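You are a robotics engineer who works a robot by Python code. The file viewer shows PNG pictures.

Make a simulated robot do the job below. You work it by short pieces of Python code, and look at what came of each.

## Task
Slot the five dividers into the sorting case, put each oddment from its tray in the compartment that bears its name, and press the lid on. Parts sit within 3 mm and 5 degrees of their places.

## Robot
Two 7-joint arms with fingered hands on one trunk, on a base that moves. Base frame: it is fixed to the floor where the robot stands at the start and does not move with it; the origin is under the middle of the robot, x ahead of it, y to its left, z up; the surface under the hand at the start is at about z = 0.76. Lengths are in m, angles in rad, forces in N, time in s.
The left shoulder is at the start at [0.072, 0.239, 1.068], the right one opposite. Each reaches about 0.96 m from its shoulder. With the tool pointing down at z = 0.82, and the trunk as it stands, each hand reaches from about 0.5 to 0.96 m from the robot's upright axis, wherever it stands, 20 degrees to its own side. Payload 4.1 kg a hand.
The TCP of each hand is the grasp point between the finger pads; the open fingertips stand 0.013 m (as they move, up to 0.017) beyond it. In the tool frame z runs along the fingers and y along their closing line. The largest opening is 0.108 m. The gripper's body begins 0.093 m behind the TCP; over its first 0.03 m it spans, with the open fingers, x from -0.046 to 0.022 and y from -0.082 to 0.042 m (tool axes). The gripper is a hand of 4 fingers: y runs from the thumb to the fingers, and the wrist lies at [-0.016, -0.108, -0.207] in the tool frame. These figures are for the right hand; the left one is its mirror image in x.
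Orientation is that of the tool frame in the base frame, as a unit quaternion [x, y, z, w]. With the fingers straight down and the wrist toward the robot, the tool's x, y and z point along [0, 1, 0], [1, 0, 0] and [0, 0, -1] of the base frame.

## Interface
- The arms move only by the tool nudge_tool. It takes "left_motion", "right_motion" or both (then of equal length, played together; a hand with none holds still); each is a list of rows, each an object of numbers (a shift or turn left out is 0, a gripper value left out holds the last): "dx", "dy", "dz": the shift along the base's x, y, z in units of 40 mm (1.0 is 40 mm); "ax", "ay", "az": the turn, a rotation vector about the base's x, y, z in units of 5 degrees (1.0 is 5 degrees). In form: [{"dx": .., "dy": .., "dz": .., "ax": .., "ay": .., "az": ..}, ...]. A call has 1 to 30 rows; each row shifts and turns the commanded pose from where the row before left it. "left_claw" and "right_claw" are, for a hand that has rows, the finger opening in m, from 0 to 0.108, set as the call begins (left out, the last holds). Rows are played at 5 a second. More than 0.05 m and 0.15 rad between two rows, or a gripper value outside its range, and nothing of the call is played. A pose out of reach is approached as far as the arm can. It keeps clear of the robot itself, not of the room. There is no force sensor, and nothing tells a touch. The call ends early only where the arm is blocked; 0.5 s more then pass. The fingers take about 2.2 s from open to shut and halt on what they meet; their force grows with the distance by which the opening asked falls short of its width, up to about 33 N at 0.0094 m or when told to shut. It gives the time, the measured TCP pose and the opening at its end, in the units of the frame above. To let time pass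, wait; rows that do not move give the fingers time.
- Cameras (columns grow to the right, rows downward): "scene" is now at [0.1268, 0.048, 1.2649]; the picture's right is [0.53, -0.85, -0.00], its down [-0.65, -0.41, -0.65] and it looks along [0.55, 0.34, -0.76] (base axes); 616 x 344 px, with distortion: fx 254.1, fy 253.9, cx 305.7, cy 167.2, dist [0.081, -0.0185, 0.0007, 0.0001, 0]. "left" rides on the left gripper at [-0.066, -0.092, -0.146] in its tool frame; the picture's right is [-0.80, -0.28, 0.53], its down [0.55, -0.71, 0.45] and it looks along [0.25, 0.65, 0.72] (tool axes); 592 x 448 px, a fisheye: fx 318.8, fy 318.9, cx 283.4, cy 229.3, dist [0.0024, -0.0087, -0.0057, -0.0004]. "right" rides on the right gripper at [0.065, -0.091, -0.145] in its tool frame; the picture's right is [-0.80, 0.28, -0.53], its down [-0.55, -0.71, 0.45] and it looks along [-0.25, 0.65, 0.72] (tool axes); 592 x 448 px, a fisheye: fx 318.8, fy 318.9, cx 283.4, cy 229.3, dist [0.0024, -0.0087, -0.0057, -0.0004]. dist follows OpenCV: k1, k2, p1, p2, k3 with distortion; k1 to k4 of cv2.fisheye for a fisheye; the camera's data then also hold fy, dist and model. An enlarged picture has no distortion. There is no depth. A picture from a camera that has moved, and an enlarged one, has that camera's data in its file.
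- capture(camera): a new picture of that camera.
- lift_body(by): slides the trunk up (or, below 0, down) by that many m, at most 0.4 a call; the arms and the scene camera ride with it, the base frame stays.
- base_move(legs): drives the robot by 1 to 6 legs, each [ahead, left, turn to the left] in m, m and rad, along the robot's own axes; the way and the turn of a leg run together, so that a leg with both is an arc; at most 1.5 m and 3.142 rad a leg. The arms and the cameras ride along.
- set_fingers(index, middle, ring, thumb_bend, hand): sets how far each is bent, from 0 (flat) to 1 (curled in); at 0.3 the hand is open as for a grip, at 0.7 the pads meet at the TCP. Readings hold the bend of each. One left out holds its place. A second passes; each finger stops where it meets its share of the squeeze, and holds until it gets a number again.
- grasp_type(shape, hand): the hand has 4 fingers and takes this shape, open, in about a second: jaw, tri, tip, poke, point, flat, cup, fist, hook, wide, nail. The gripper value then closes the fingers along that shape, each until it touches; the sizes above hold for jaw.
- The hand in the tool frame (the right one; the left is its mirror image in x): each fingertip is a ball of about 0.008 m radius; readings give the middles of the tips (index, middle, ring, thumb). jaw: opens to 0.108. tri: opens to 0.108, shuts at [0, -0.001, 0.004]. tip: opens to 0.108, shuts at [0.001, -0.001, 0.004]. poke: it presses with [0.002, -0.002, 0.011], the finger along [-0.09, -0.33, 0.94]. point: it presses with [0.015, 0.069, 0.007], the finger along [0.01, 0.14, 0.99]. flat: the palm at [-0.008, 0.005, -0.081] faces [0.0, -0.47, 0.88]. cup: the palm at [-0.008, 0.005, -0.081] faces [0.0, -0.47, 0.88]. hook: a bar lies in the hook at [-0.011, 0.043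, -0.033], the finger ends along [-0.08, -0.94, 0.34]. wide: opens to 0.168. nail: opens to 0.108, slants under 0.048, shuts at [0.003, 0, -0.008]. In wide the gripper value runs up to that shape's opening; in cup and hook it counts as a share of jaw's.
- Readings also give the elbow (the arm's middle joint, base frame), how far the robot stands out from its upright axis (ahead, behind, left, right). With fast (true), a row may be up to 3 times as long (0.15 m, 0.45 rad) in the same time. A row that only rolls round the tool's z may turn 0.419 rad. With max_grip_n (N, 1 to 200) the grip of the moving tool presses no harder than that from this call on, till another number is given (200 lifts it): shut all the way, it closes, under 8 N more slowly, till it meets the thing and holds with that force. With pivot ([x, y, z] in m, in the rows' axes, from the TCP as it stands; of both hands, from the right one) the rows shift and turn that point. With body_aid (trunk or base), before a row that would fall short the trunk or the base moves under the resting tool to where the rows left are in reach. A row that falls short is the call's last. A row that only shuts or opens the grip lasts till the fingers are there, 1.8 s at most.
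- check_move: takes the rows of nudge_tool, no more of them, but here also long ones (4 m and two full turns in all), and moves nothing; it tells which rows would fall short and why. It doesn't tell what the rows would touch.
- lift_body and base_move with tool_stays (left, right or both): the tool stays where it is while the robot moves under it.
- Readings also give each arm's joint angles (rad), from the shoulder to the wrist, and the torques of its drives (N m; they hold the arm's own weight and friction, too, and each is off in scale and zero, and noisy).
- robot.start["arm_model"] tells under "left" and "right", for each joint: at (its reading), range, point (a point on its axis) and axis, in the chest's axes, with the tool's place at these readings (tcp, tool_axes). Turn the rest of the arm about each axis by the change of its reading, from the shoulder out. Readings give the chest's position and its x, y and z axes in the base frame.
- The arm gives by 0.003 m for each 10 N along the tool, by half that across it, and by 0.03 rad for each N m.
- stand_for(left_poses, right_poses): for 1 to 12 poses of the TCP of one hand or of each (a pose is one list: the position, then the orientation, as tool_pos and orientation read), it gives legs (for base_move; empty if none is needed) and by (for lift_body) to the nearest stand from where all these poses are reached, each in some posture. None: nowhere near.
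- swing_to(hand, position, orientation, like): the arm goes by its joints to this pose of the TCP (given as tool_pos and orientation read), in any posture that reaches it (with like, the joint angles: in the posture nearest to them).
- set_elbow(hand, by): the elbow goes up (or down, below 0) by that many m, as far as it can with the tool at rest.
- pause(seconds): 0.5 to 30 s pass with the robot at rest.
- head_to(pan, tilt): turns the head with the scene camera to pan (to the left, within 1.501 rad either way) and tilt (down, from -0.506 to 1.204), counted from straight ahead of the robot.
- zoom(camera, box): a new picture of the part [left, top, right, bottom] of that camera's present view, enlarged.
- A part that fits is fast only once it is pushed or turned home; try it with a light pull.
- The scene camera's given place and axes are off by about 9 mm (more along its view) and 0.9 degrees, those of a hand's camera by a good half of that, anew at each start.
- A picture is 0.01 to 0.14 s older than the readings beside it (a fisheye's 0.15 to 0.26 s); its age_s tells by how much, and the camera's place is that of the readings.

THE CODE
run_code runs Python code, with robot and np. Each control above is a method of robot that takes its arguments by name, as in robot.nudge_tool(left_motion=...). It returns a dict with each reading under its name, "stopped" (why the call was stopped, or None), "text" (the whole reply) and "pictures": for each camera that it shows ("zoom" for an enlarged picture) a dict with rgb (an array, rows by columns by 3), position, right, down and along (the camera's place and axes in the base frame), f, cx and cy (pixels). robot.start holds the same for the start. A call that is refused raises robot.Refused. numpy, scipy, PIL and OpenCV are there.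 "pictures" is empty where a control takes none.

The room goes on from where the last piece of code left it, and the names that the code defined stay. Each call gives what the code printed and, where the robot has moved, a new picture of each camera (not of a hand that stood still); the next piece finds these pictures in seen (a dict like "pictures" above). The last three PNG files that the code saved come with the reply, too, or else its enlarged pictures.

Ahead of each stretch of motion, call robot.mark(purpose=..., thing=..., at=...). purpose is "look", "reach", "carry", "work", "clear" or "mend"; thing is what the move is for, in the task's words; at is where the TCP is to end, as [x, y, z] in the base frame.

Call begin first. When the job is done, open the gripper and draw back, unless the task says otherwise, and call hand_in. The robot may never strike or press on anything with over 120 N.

Request:
begin()

```text
The code runs in /workdir/runs/start0.
t: 0.0
left_tool_pos: [0.4486, 0.4673, 1.0247]
left_orientation: [0.707, 0.707, -0.001, 0.0]
left_grip_width: 0.1077
left_shape: jaw
left_bend: [0.3, 0.3, 0.3, 0.3]
left_fingertips: [[-0.0096, 0.061, 0.0041], [0.0103, 0.0624, 0.0044], [0.0283, 0.0625, 0.0002], [0.0062, -0.0605, 0.0022]]
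left_joint angles: [0.075, 1.374, 0.597, 2.365, 1.452, -1.703, 0.695]
left_joint torques: [10.07, 18.36, 9.51, -0.75, -1.38, 1.03, 0.1]
left_elbow: [0.1097, 0.618, 1.0099]
right_tool_pos: [0.5622, 0.016, 1.0482]
right_orientation: [0.707, 0.707, -0.001, 0.0]
right_grip_width: 0.1077
right_shape: jaw
right_bend: [0.3, 0.3, 0.3, 0.3]
right_fingertips: [[0.0084, 0.0606, 0.0039], [-0.0102, 0.0621, 0.004], [-0.0277, 0.0618, -0.0001], [-0.0071, -0.0604, 0.0025]]
right_joint angles: [1.803, 0.735, -1.124, 1.756, -1.84, 1.651, -1.765]
right_joint torques: [18.8, 7.31, 11.08, -2.93, -0.08, -0.51, 0.39]
right_elbow: [0.4407, -0.3322, 1.2262]
trunk travel left (down, up): [-0.575, 0.365]
robot x, y, heading: [-0.0035, 0.001, -0.002]
stands out: [0.644, 0.289, 0.698, 0.394]
chest position: [0.0029, 0.0024, 1.0687]
chest axes: [[1.0, 0.0, -0.0033], [0.0, 1.0, -0.0018], [0.0033, 0.0018, 1.0]]
head pan, tilt: [0.562, 0.864]
at 0 s; pictures: scene, right, left
```

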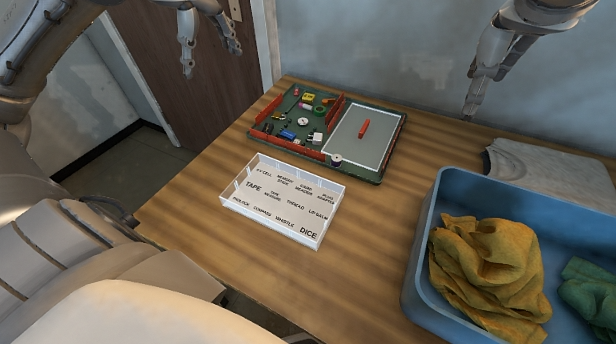

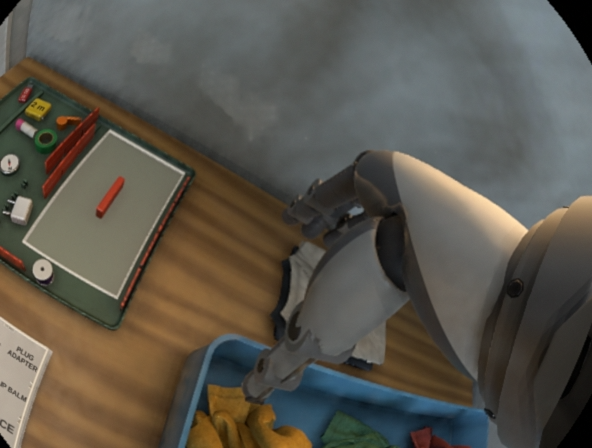

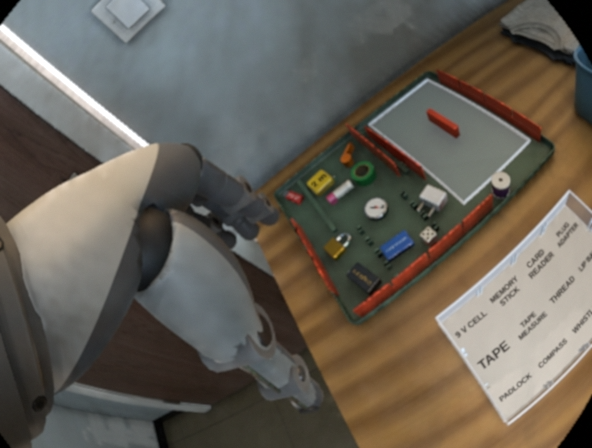

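```python
import numpy as np, cv2
from PIL import Image
print(robot.start.keys())
for k,v in robot.start['pictures'].items():
    print(k,{a:(b if a!='rgb' else b.shape) for a,b in v.items()})
z1=robot.zoom(camera='scene',box=[235,75,415,195])
z2=robot.zoom(camera='scene',box=[210,140,360,260])
print(z1['text'])
for z in (z1,z2):
    print({a:(b if a!='rgb' else b.shape) for a,b in z['pictures']['zoom'].items()})
print(robot.start['arm_model'])
```

```text
dict_keys(['stopped', 'text', 't', 'left_tool_pos', 'left_orientation', 'left_grip_width', 'left_shape', 'left_bend', 'left_fingertips', 'left_joint angles', 'left_joint torques', 'left_elbow', 'right_tool_pos', 'right_orientation', 'right_grip_width', 'right_shape', 'right_bend', 'right_fingertips', 'right_joint angles', 'right_joint torques', 'right_elbow', 'trunk travel left (down, up)', 'robot x, y, heading', 'stands out', 'chest position', 'chest axes', 'head pan, tilt', 'pictures', 'arm_model'])
scene {'position': array([0.1268, 0.048 , 1.2649]), 'right': array([ 5.328e-01, -8.462e-01, -2.000e-04]), 'down': array([-0.6455, -0.4063, -0.6467]), 'along': array([ 0.5471,  0.3447, -0.7628]), 'f': 254.1, 'cx': 305.7, 'cy': 167.2, 'fy': 253.9, 'dist': array([ 0.081 , -0.0185,  0.0007,  0.0001,  0.    ]), 'model': 'radial', 'age_s': 0.132, 'rgb': (344, 616, 3)}
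right {'position': array([0.4715, 0.08  , 1.1953]), 'right': array([ 0.2832, -0.7979,  0.5322]), 'down': array([-0.7065, -0.5488, -0.4468]), 'along': array([ 0.6486, -0.2495, -0.7191]), 'f': 318.8, 'cx': 283.4, 'cy': 229.3, 'fy': 318.9, 'dist': array([ 0.0024, -0.0087, -0.0057, -0.0004]), 'model': 'fisheye', 'age_s': 0.162, 'rgb': (448, 592, 3)}
left {'position': array([0.3554, 0.4011, 1.1734]), 'right': array([-0.2838, -0.798 , -0.5317]), 'down': array([-0.7059,  0.549 , -0.4474]), 'along': array([ 0.6489,  0.2483, -0.7192]), 'f': 318.8, 'cx': 283.4, 'cy': 229.3, 'fy': 318.9, 'dist': array([ 0.0024, -0.0087, -0.0057, -0.0004]), 'model': 'fisheye', 'age_s': 0.165, 'rgb': (448, 592, 3)}
2.91 times; it has an f, cx and cy of its own
{'position': array([0.1268, 0.048 , 1.2649]), 'right': array([ 5.328e-01, -8.462e-01, -2.000e-04]), 'down': array([-0.6455, -0.4063, -0.6467]), 'along': array([ 0.5471,  0.3447, -0.7628]), 'f': 739.0, 'cx': 253.4, 'cy': 265.7, 'age_s': 0.132, 'rgb': (346, 616, 3)}
{'position': array([0.1268, 0.048 , 1.2649]), 'right': array([ 5.328e-01, -8.462e-01, -2.000e-04]), 'down': array([-0.6455, -0.4063, -0.6467]), 'along': array([ 0.5471,  0.3447, -0.7628]), 'f': 740.0, 'cx': 366.9, 'cy': 79.1, 'age_s': 0.132, 'rgb': (346, 616, 3)}
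{'left': {'at': [0.07453, 1.3741, 0.5969, 2.36579, 1.45246, -1.70431, 0.69534], 'range': [[-1.15192, 2.96706], [-0.40143, 2.56563], [-2.56563, 2.56563], [0.03491, 2.51327], [-2.86234, 2.86234], [-2.00713, 2.00713], [-3.00197, 3.00197]], 'point': [[0.0665, 0.1637, 0.0008], [0.0681, 0.2373, 0.001], [0.0723, 0.35, -0.0211], [0.1067, 0.6157, -0.0533], [0.1806, 0.5722, 0.016], [0.3316, 0.4793, 0.1684], [0.365, 0.4794, 0.1246]], 'axis': [[0.001, -0.9548, -0.2972], [0.997, -0.0222, 0.0744], [-0.0361, -0.9807, 0.1922], [0.6172, -0.1732, -0.7675], [-0.5246, 0.6364, -0.5655], [-0.5093, -0.7669, -0.3905], [-0.6063, -0.0022, 0.7952]], 'slides': [False, False, False, False, False, False, False], 'tcp': [0.441, 0.4637, -0.038], 'tool_axes': [[-0.0001, 1.0, 0.0027], [1.0, 0.0001, 0.0056], [0.0056, 0.0027, -1.0]]}, 'right': {'at': [1.8024, 0.73513, -1.12329, 1.7558, -1.83905, 1.65161, -1.764], 'range': [[-1.15192, 2.96706], [-0.40143, 2.56563], [-2.56563, 2.56563], [0.03491, 2.51327], [-2.86234, 2.86234], [-2.00713, 2.00713], [-3.00197, 3.00197]], 'point': [[0.0665, -0.1676, 0.0002], [0.0876, -0.2333, 0.0257], [0.1888, -0.2726, 0.0631], [0.4336, -0.3348, 0.1582], [0.4734, -0.2367, 0.189], [0.4456, -0.0046, 0.1913], [0.4789, -0.0045, 0.1475]], 'axis': [[-0.001, -0.9559, 0.2938], [0.2327, -0.286, -0.9296], [0.8815, -0.3418, 0.3258], [-0.3875, -0.1296, 0.9127], [0.1029, 0.9778, 0.1826], [-0.7806, 0.1932, -0.5944], [0.6062, 0.0021, -0.7953]], 'slides': [False, False, False, False, False, False, False], 'tcp': [0.5549, 0.0121, -0.015], 'tool_axes': [[-0.0003, 1.0, 0.0024], [1.0, 0.0003, 0.0055], [0.0055, 0.0024, -1.0]]}}
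at 0 s; pictures: 002_zoom.png, 003_zoom.png
```

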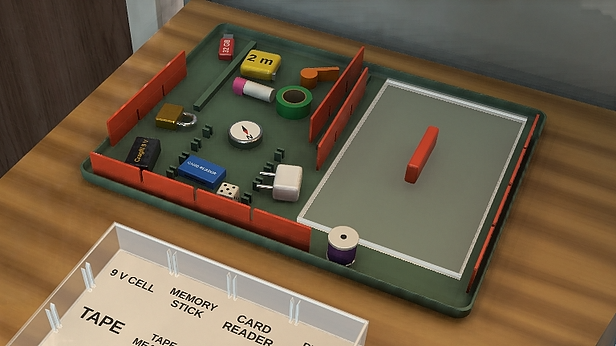

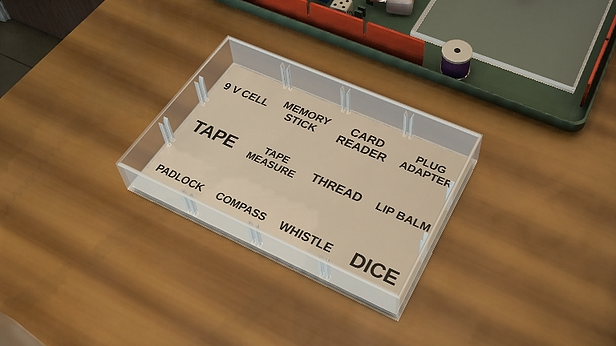

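```python
import os
def up(img,s=2):
    return cv2.resize(img,None,fx=s,fy=s,interpolation=cv2.INTER_CUBIC)
def Z(cam,box,name,s=2):
    p=robot.zoom(camera=cam,box=box)['pictures']['zoom']
    Image.fromarray(up(p['rgb'],s)).save(name)
    return p
a=Z('scene',[240,78,345,138],'a.png')
b=Z('scene',[240,115,345,175],'b.png')
c=Z('scene',[310,90,415,190],'c.png')
print(a['rgb'].shape,b['rgb'].shape,c['rgb'].shape)
```

```text
(346, 616, 3) (346, 616, 3) (346, 616, 3)
at 0 s; pictures: a.png, b.png, c.png
```

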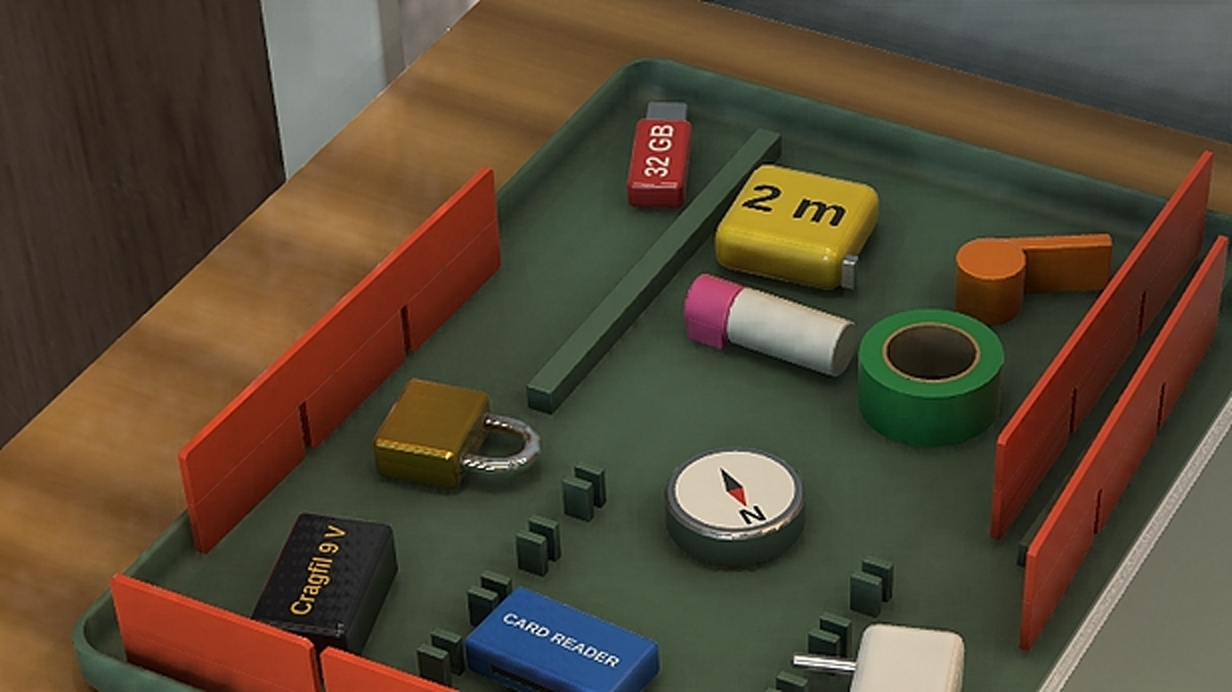

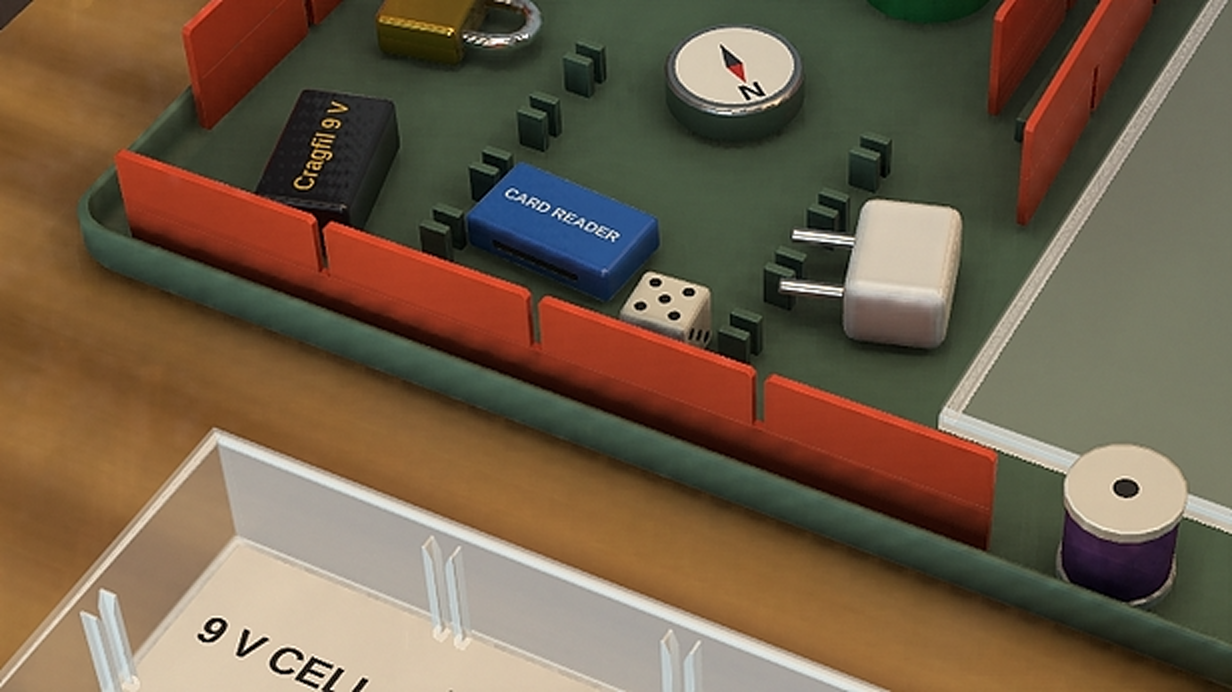

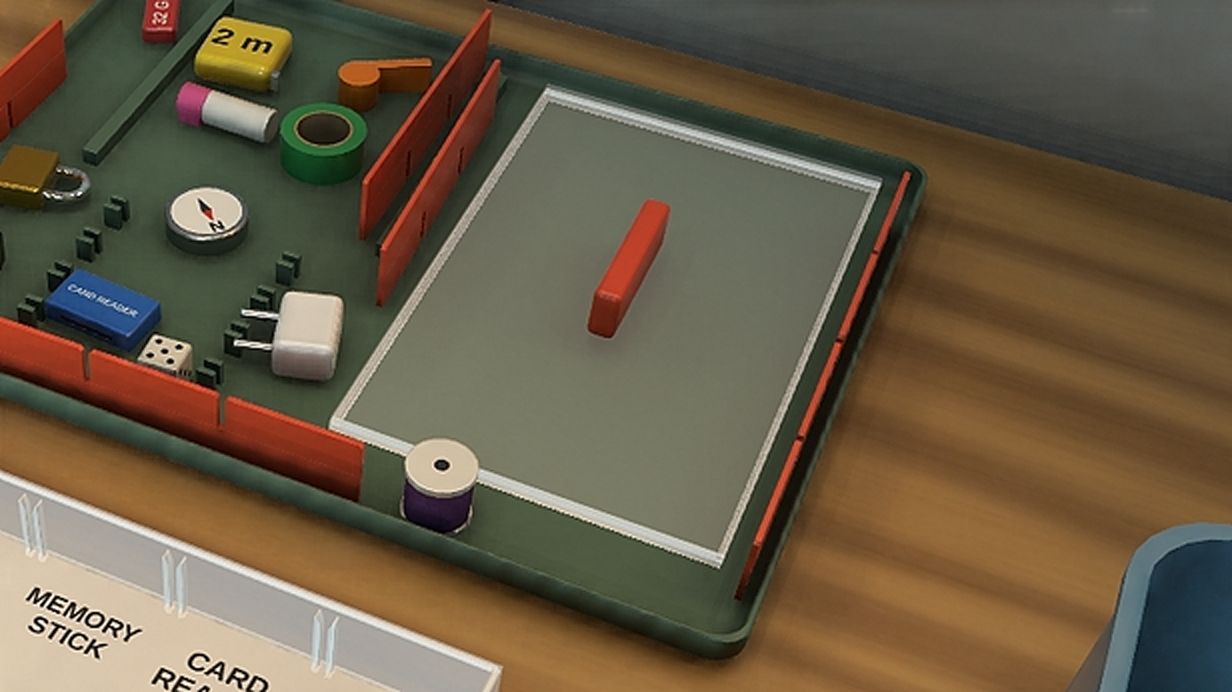

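```python
d=Z('left',[265,115,465,335],'d.png')
e=Z('left',[380,55,570,235],'e.png')
f=Z('right',[0,60,200,330],'f.png')
print(d['rgb'].shape,e['rgb'].shape,f['rgb'].shape)
print({a:(b if a!='rgb' else b.shape) for a,b in d.items()})
```

```text
(592, 592, 3) (592, 592, 3) (592, 592, 3)
{'position': array([0.3554, 0.4011, 1.1734]), 'right': array([-0.2838, -0.798 , -0.5317]), 'down': array([-0.7059,  0.549 , -0.4474]), 'along': array([ 0.6489,  0.2483, -0.7192]), 'f': 726.1, 'cx': 72.3, 'cy': 308.6, 'age_s': 0.165, 'rgb': (592, 592, 3)}
at 0 s; pictures: d.png, e.png, f.png
```

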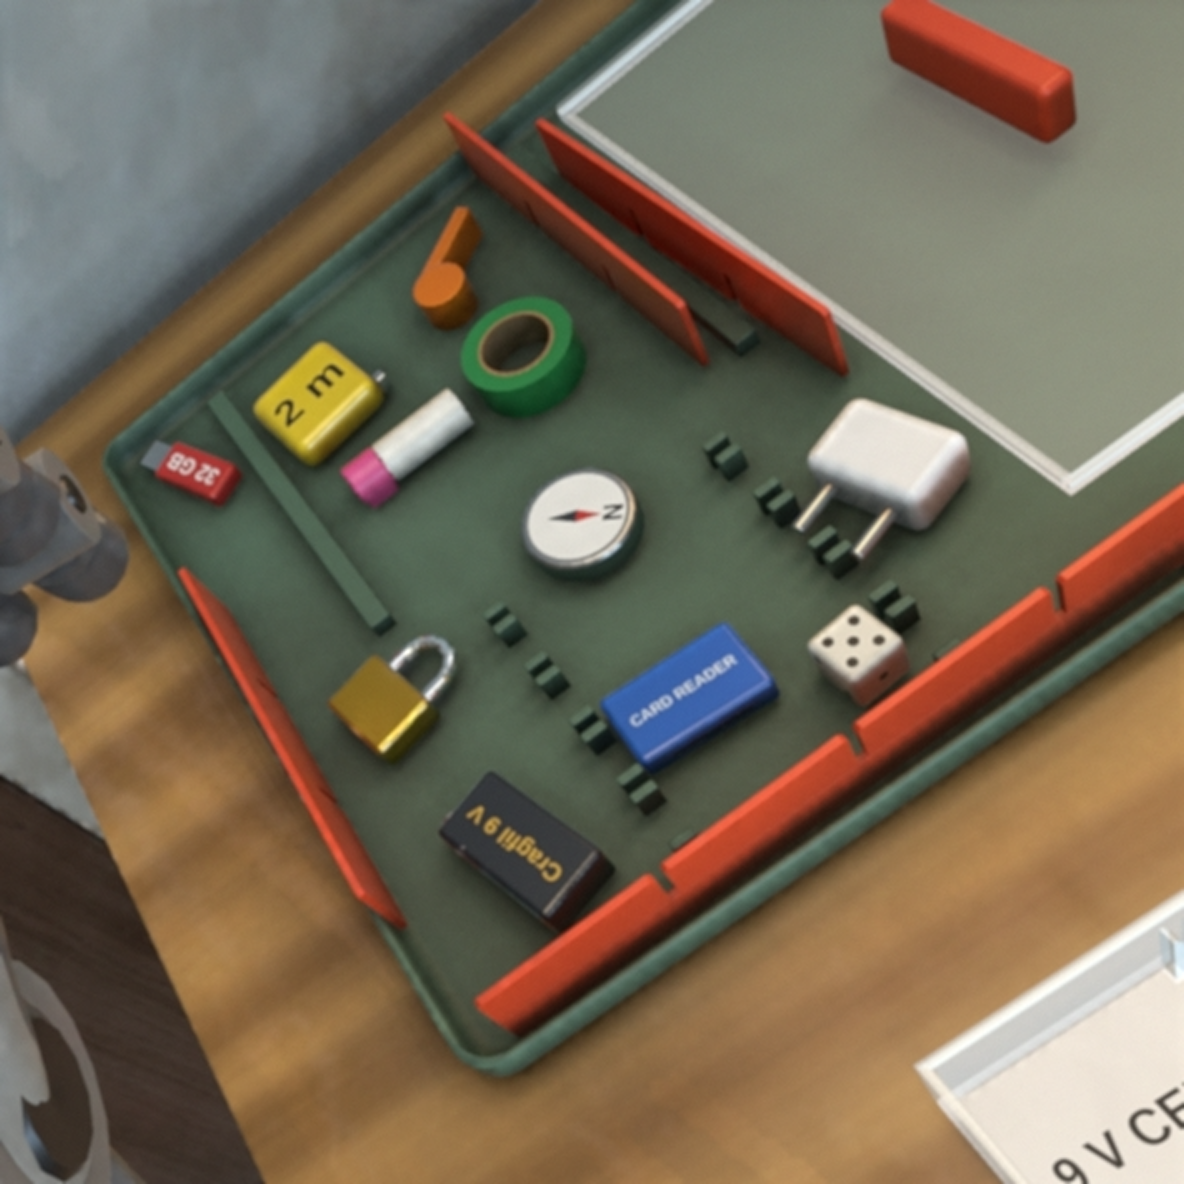

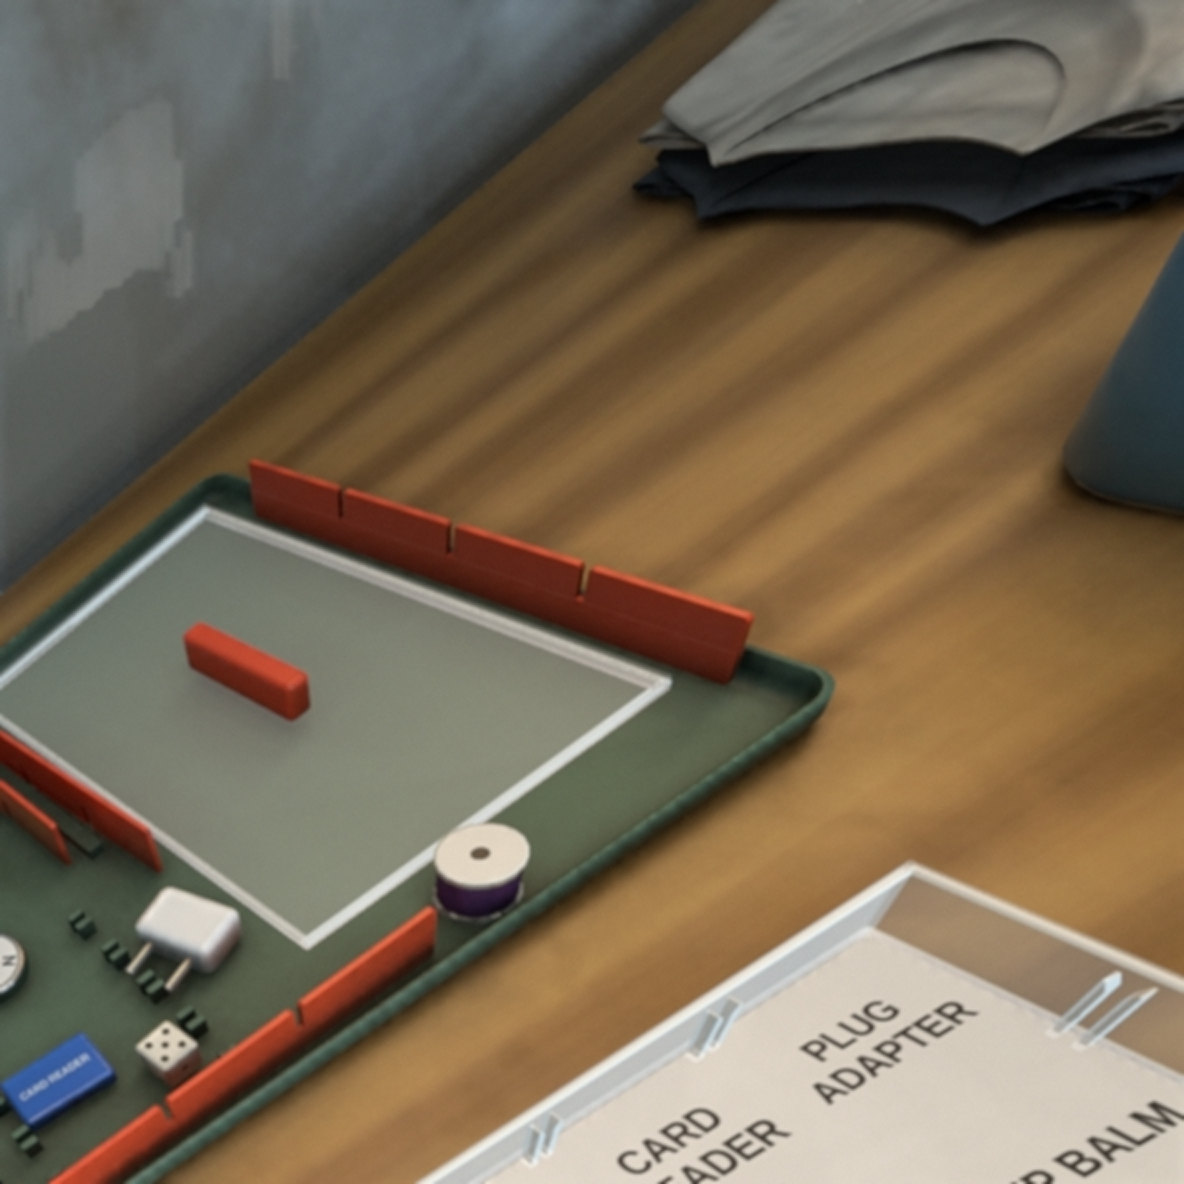

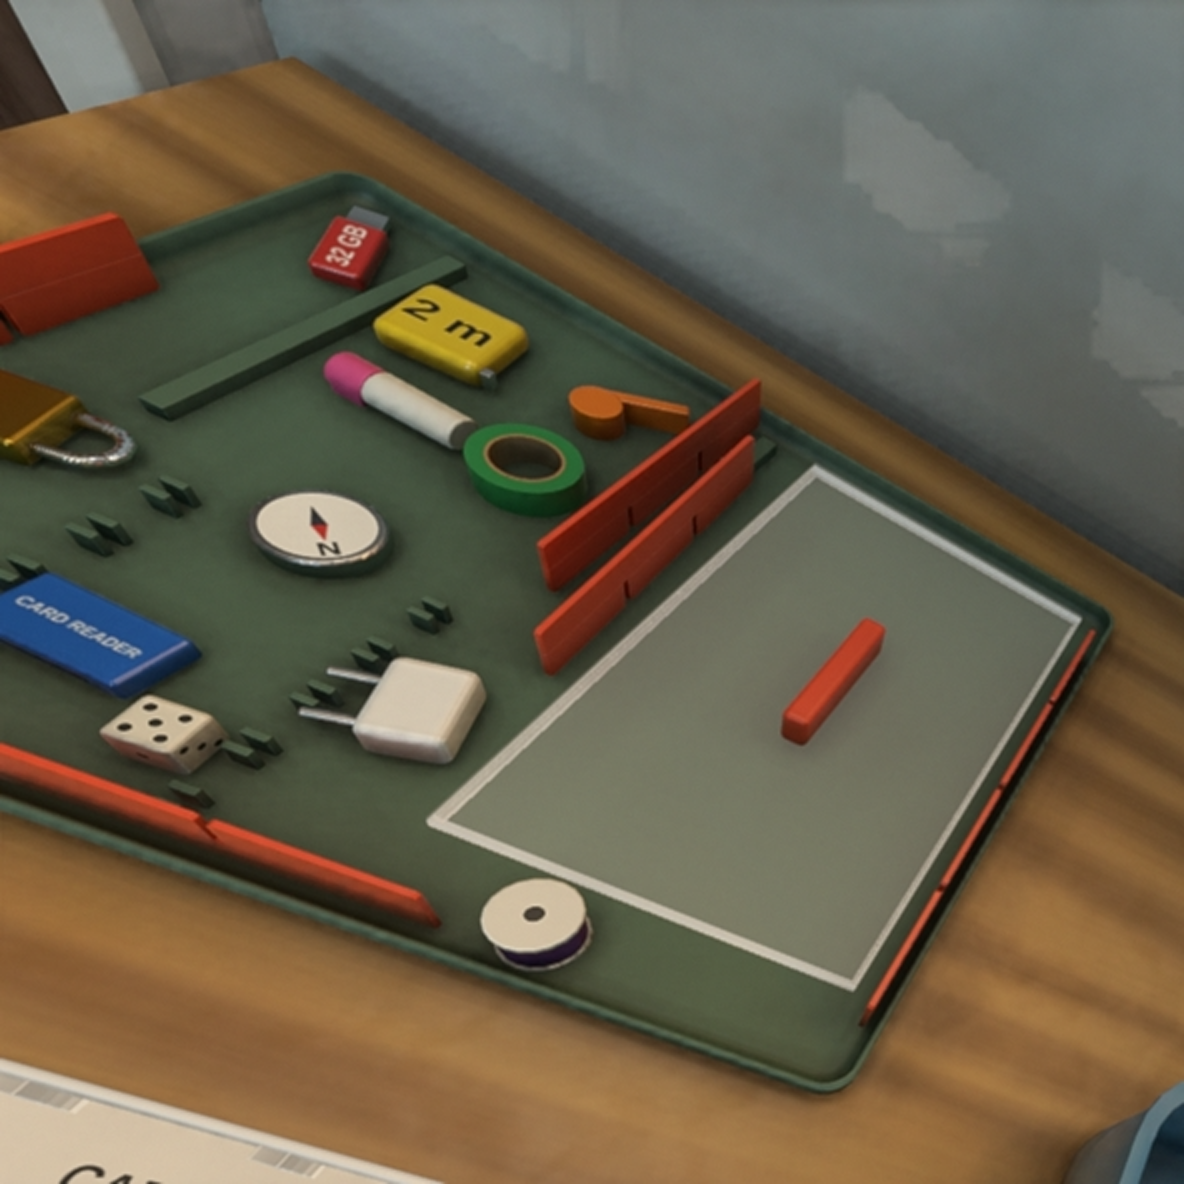

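```python
from scipy.spatial.transform import Rotation as Rot
from scipy.optimize import least_squares
np.set_printoptions(precision=4,suppress=True,linewidth=160)
V={}   # views
def addview(name,cam,p,s=2):
    v=dict(p); v['cam']=cam; v['s']=s
    R=np.array([p['right'],p['down'],p['along']]).T
    U,_,Wt=np.linalg.svd(R); v['R']=U@Wt
    v['t']=np.array(p['position'],float)
    V[name]=v; return v
for n,cam,p in (('a','scene',a),('b','scene',b),('c','scene',c),('d','left',d),('e','left',e),('f','right',f)): addview(n,cam,p)
CAL={'scene':np.zeros(6),'left':np.zeros(6),'right':np.zeros(6)}
def pose(v,cal=None):
    c=(cal or CAL)[v['cam']]
    return v['R']@Rot.from_rotvec(c[3:]).as_matrix(), v['t']+v['R']@c[:3]
def proj(v,P,cal=None):
    if isinstance(v,str): v=V[v]
    R,t=pose(v,cal); P=np.atleast_2d(P)
    q=(P-t)@R; x=q[:,0]/q[:,2]; y=q[:,1]/q[:,2]
    m=v.get('model')
    if m=='fisheye':
        r=np.hypot(q[:,0],q[:,1])+1e-12; th=np.arctan2(r,q[:,2]); k=v['dist']
        td=th*(1+k[0]*th**2+k[1]*th**4+k[2]*th**6+k[3]*th**8); x=q[:,0]/r*td; y=q[:,1]/r*td
    elif m=='radial':
        k=v['dist']; r2=x*x+y*y; g=1+k[0]*r2+k[1]*r2**2+k[4]*r2**3
        x,y=x*g+2*k[2]*x*y+k[3]*(r2+2*x*x), y*g+k[2]*(r2+2*y*y)+2*k[3]*x*y
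    u=np.stack([v['f']*x+v['cx'],v.get('fy',v['f'])*y+v['cy']],1)
    return (u+0.5)*v['s']-0.5
def ray(v,uv,cal=None):
    if isinstance(v,str): v=V[v]
    R,t=pose(v,cal); u=(np.array(uv,float)+0.5)/v['s']-0.5
    K=np.array([[v['f'],0,v['cx']],[0,v.get('fy',v['f']),v['cy']],[0,0,1]])
    m=v.get('model')
    if m=='fisheye': x=cv2.fisheye.undistortPoints(u.reshape(1,1,2),K,np.array(v['dist'])).ravel()
    elif m=='radial': x=cv2.undistortPoints(u.reshape(1,1,2),K,np.array(v['dist'])).ravel()
    else: x=np.array([(u[0]-v['cx'])/v['f'],(u[1]-v['cy'])/v['f']])
    dd=R@np.array([x[0],x[1],1]); return t,dd/np.linalg.norm(dd)
def onz(v,uv,z):
    t,dd=ray(v,uv); return t+dd*(z-t[2])/dd[2]
def tri(obs):
    A=np.zeros((3,3));B=np.zeros(3)
    for v,uv in obs.items():
        t,dd=ray(v,uv); M=np.eye(3)-np.outer(dd,dd); A+=M;B+=M@t
    return np.linalg.solve(A,B)
OBS={
'L1tl':{'b':(118,152),'d':(478,1001)},
'L1tr':{'b':(996,453),'e':(432,908),'f':(421,895)},
'L1br':{'b':(990,548),'e':(435,953),'f':(439,924)},
'L2tf':{'c':(906,173),'e':(251,461),'f':(1091,633)},
'L2tn':{'c':(757,543),'e':(753,614),'f':(872,1005)},
'L2bn':{'c':(741,597),'e':(728,683),'f':(865,1024)},
'S1tf':{'a':(489,168),'d':(182,570),'f':(112,213)},
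'S1bf':{'a':(498,265),'f':(157,288)},
'S1tn':{'a':(182,455),'d':(362,897)},
'S1bn':{'a':(203,552),'d':(402,926)},
'S2tf':{'a':(1209,153),'d':(447,115),'f':(758,381)},
'S2tn':{'a':(1000,442),'d':(686,302),'f':(541,545)},
'S2bn':{'a':(995,538),'d':(705,362),'f':(552,589)},
'S3tf':{'a':(1223,237),'d':(540,120),'f':(750,438)},
'S3tn':{'a':(1032,556),'d':(833,315),'f':(538,632)},
'S3bn':{'a':(1025,648),'d':(845,374),'f':(551,672)},
'lidfl':{'c':(548,88),'d':(558,111),'f':(814,465)},
'lidfr':{'c':(882,181),'e':(206,507),'f':(1082,619)},
'lidnr':{'c':(722,567),'e':(671,681),'f':(855,990)},
'lidnl':{'c':(330,421),'e':(307,948),'f':(428,823)},
'spool':{'b':(1126,488),'e':(481,853),'f':(534,913)},
'dice':{'b':(665,298),'d':(853,641),'f':(155,723)},
'compass':{'a':(734,487),'d':(574,516),'f':(319,523)},
'tape':{'a':(931,351),'d':(517,343),'f':(524,458)},
}
def BA(OBS,cal0=None,verbose=True):
    names=list(OBS); P0=np.array([tri(OBS[n]) for n in names]); cams=list(CAL)
    sig={'scene':np.array([.005,.005,.008,.009,.009,.009]),'left':np.array([.003,.003,.004,.005,.005,.005]),'right':np.array([.003,.003,.004,.005,.005,.005])}
    def res(x):
        cal={c:x[6*i:6*i+6] for i,c in enumerate(cams)}; P=x[6*len(cams):].reshape(-1,3); r=[]
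        for n,p in zip(names,P):
            for v,uv in OBS[n].items(): r.append((proj(v,p,cal)[0]-uv)/2.0)
        for c in cams: r.append(cal[c]/sig[c])
        return np.concatenate(r)
    s=least_squares(res,np.concatenate([CAL[c] for c in cams]+[P0.ravel()]),x_scale=0.001,loss='soft_l1')
    cal={c:s.x[6*i:6*i+6] for i,c in enumerate(cams)}; P=dict(zip(names,s.x[6*len(cams):].reshape(-1,3)))
    if verbose:
        for n in names: print(n,P[n],{v:np.round(proj(v,P[n],cal)[0]-uv,1).tolist() for v,uv in OBS[n].items()})
        print(cal)
    return cal,P
cal,P=BA(OBS); CAL.update(cal)
g=Z('scene',[215,145,315,205],'g.png'); h=Z('scene',[260,165,360,255],'h.png'); i_=Z('left',[425,180,592,430],'i.png')
addview('g','scene',g);addview('h','scene',h);addview('i','left',i_);
```

```text
L1tl [0.5158 0.4864 0.7867] {'b': [1.4, -0.8], 'd': [0.0, 2.0]}
L1tr [0.544  0.2463 0.7862] {'b': [0.5, 0.9], 'e': [0.1, -0.4], 'f': [-0.8, -1.4]}
L1br [0.5428 0.2458 0.755 ] {'b': [-0.9, 0.1], 'e': [-1.0, -2.4], 'f': [0.3, 1.9]}
L2tf [0.8168 0.127  0.7852] {'c': [-0.2, 0.1], 'e': [1.2, 0.7], 'f': [0.6, -2.1]}
L2tn [0.5782 0.1013 0.7868] {'c': [1.0, -1.5], 'e': [0.0, 1.2], 'f': [-0.1, 0.9]}
L2bn [0.5795 0.1009 0.7523] {'c': [-0.9, 1.7], 'e': [-0.4, -2.4], 'f': [-0.2, -0.2]}
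S1tf [0.7106 0.5133 0.7876] {'a': [-1.9, -1.1], 'd': [0.7, -0.1], 'f': [0.7, 0.8]}
S1bf [0.7118 0.5134 0.753 ] {'a': [0.4, 0.6], 'f': [-0.2, -0.8]}
S1tn [0.5618 0.5035 0.7866] {'a': [-1.1, 0.7], 'd': [-0.1, -1.6]}
S1bn [0.5643 0.5051 0.7514] {'a': [-0.2, 0.1], 'd': [-0.0, -0.3]}
S2tf [0.8317 0.3409 0.7854] {'a': [-0.0, 0.4], 'd': [-0.2, -0.4], 'f': [-0.1, -0.3]}
S2tn [0.6813 0.3243 0.7873] {'a': [2.3, -0.8], 'd': [-0.3, 1.2], 'f': [-1.1, 1.0]}
S2bn [0.6837 0.3257 0.7527] {'a': [0.2, -1.2], 'd': [0.5, 1.4], 'f': [0.4, 0.4]}
S3tf [0.7953 0.3178 0.7864] {'a': [0.1, 0.0], 'd': [0.2, 0.2], 'f': [-0.0, -0.4]}
S3tn [0.647  0.2959 0.7858] {'a': [0.0, 0.3], 'd': [-1.4, -1.4], 'f': [-0.7, 2.9]}
S3bn [0.6492 0.2969 0.7526] {'a': [0.1, -0.1], 'd': [-0.4, -0.2], 'f': [-0.2, 0.8]}
lidfl [0.828  0.3039 0.7564] {'c': [-1.1, -0.0], 'd': [-0.2, -0.4], 'f': [0.5, 0.6]}
lidfr [0.8451 0.1396 0.7561] {'c': [-0.1, 1.2], 'e': [-0.6, -1.3], 'f': [-0.5, -0.3]}
lidnr [0.5898 0.1126 0.7541] {'c': [0.5, -1.9], 'e': [0.7, 3.3], 'f': [0.6, 0.0]}
lidnl [0.5727 0.2772 0.7555] {'c': [-0.1, 2.9], 'e': [-0.1, -1.5], 'f': [-0.5, -1.2]}
spool [0.5552 0.2182 0.7809] {'b': [-0.1, -0.6], 'e': [0.3, 0.9], 'f': [0.5, 0.3]}
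dice [0.559  0.3491 0.7709] {'b': [0.0, 0.0], 'd': [0.7, 0.6], 'f': [0.2, -1.5]}
compass [0.6523 0.3899 0.7635] {'a': [0.0, -0.1], 'd': [0.3, 0.3], 'f': [0.1, -0.4]}
tape [0.7246 0.3712 0.7703] {'a': [-0.2, 0.2], 'd': [0.2, -0.1], 'f': [0.2, -0.5]}
{'scene': array([ 0.0095, -0.0032, -0.0148,  0.0039, -0.0109, -0.004 ]), 'left': array([ 0.001 ,  0.0012,  0.0056,  0.0006, -0.0001,  0.0012]), 'right': array([-0.0006, -0.0002, -0.0041, -0.0011,  0.0012,  0.0017])}
at 0 s; pictures: g.png, h.png, i.png
```

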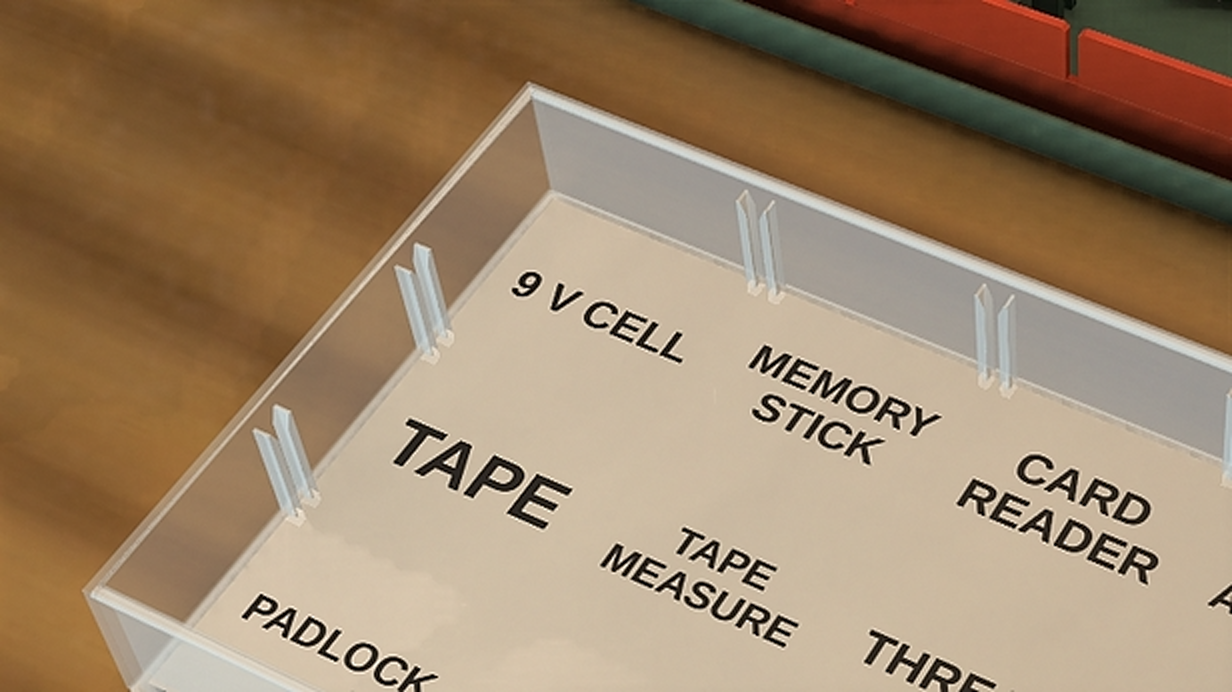

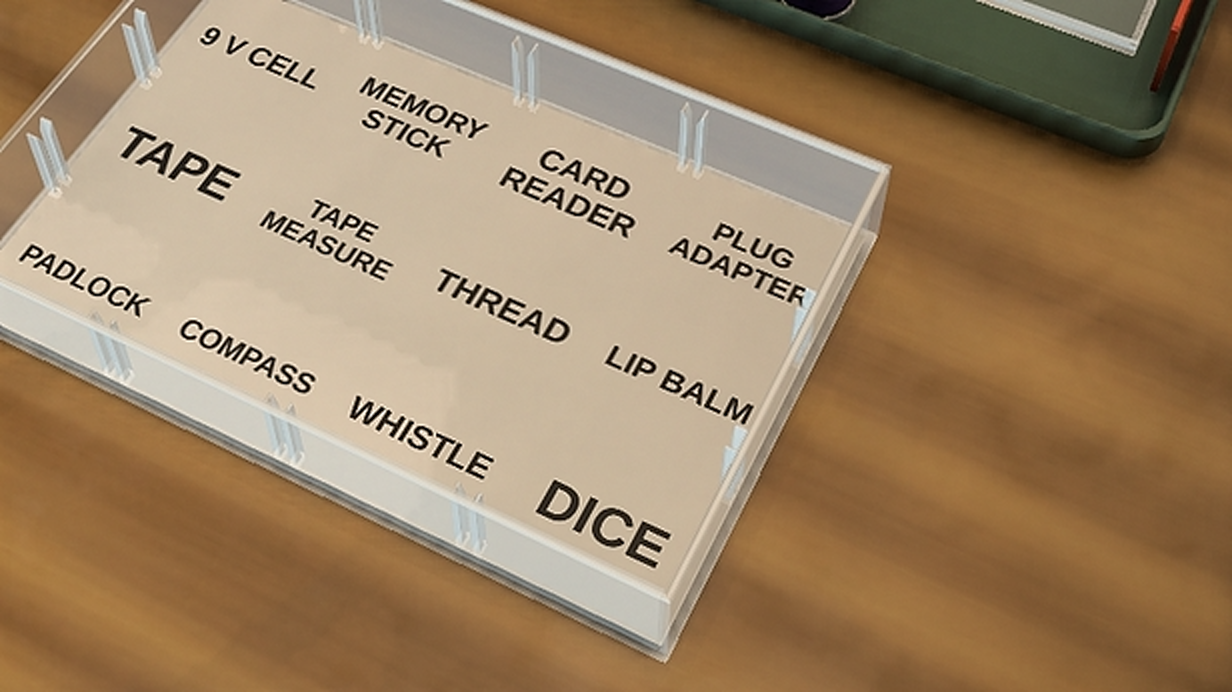

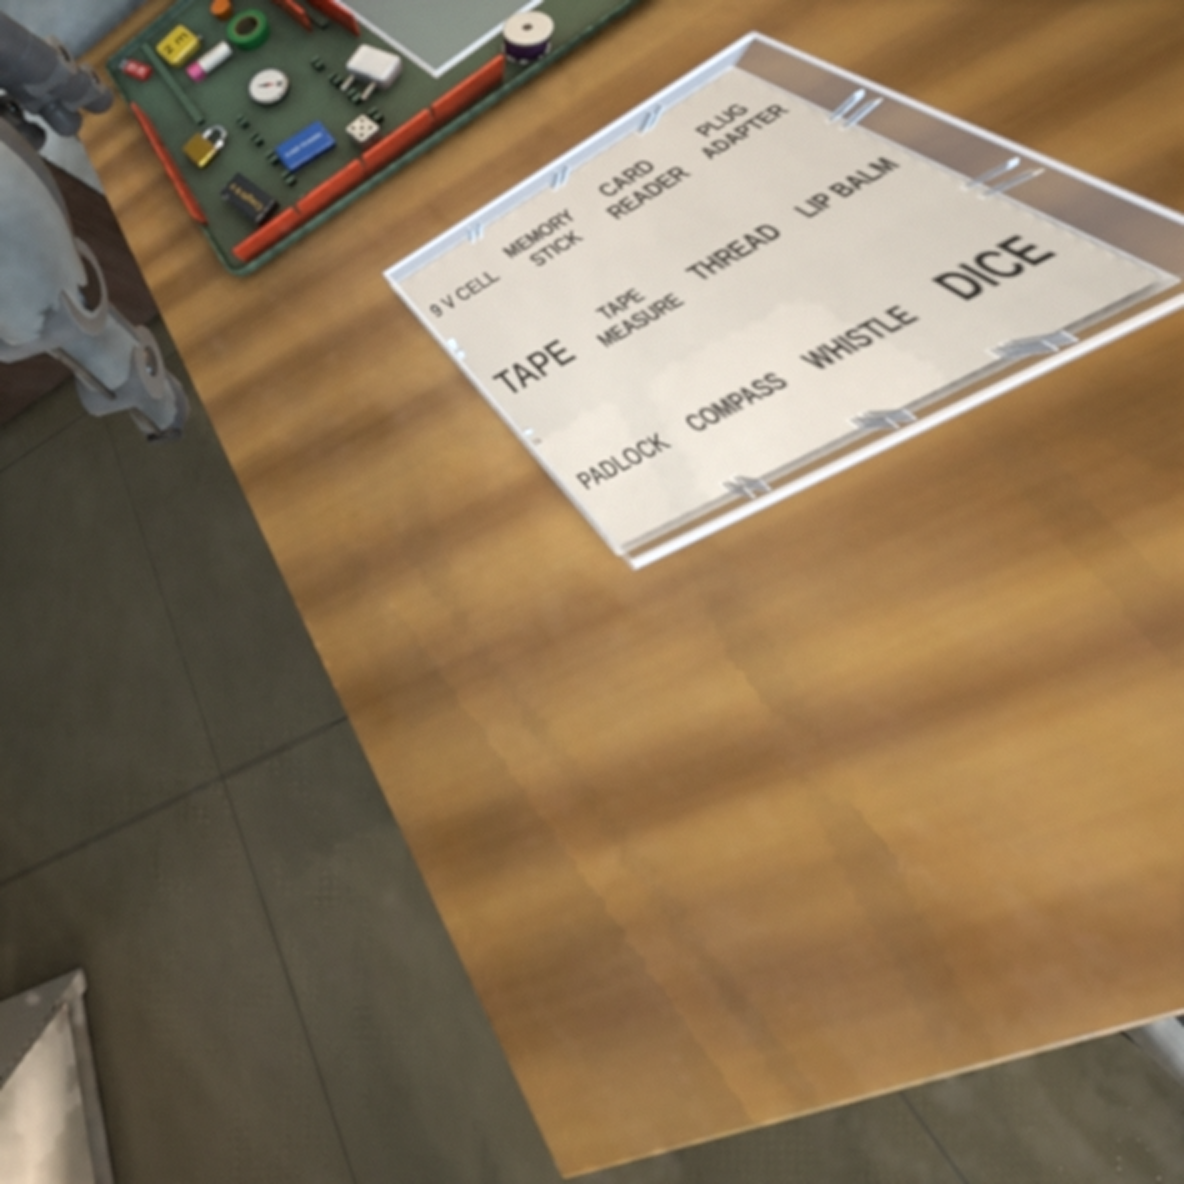

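```python
j_=Z('left',[430,290,530,430],'j.png'); k_=Z('left',[500,185,592,330],'k.png'); l_=Z('right',[0,310,100,448],'l.png')
addview('j','left',j_);addview('k','left',k_);addview('l','right',l_);
OBS.update({'Cfl':{'g':(530,83),'i':(384,273),'d':(918,1068)},
'Cfr':{'h':(891,165),'i':(754,33),'e':(910,861)},
'Cnl':{'g':(84,592),'i':(634,569)}})
cal,P=BA(OBS,verbose=False)
for n in ('Cfl','Cfr','Cnl'): print(n,P[n])
print(onz('h',(668,601),P['Cfr'][2]))
```

```text
Cfl [0.4507 0.4003 0.7901]
Cfr [0.476  0.1532 0.7897]
Cnl [0.2938 0.3844 0.7905]
[0.3194 0.1381 0.7897]
at 0 s; pictures: j.png, k.png, l.png
```

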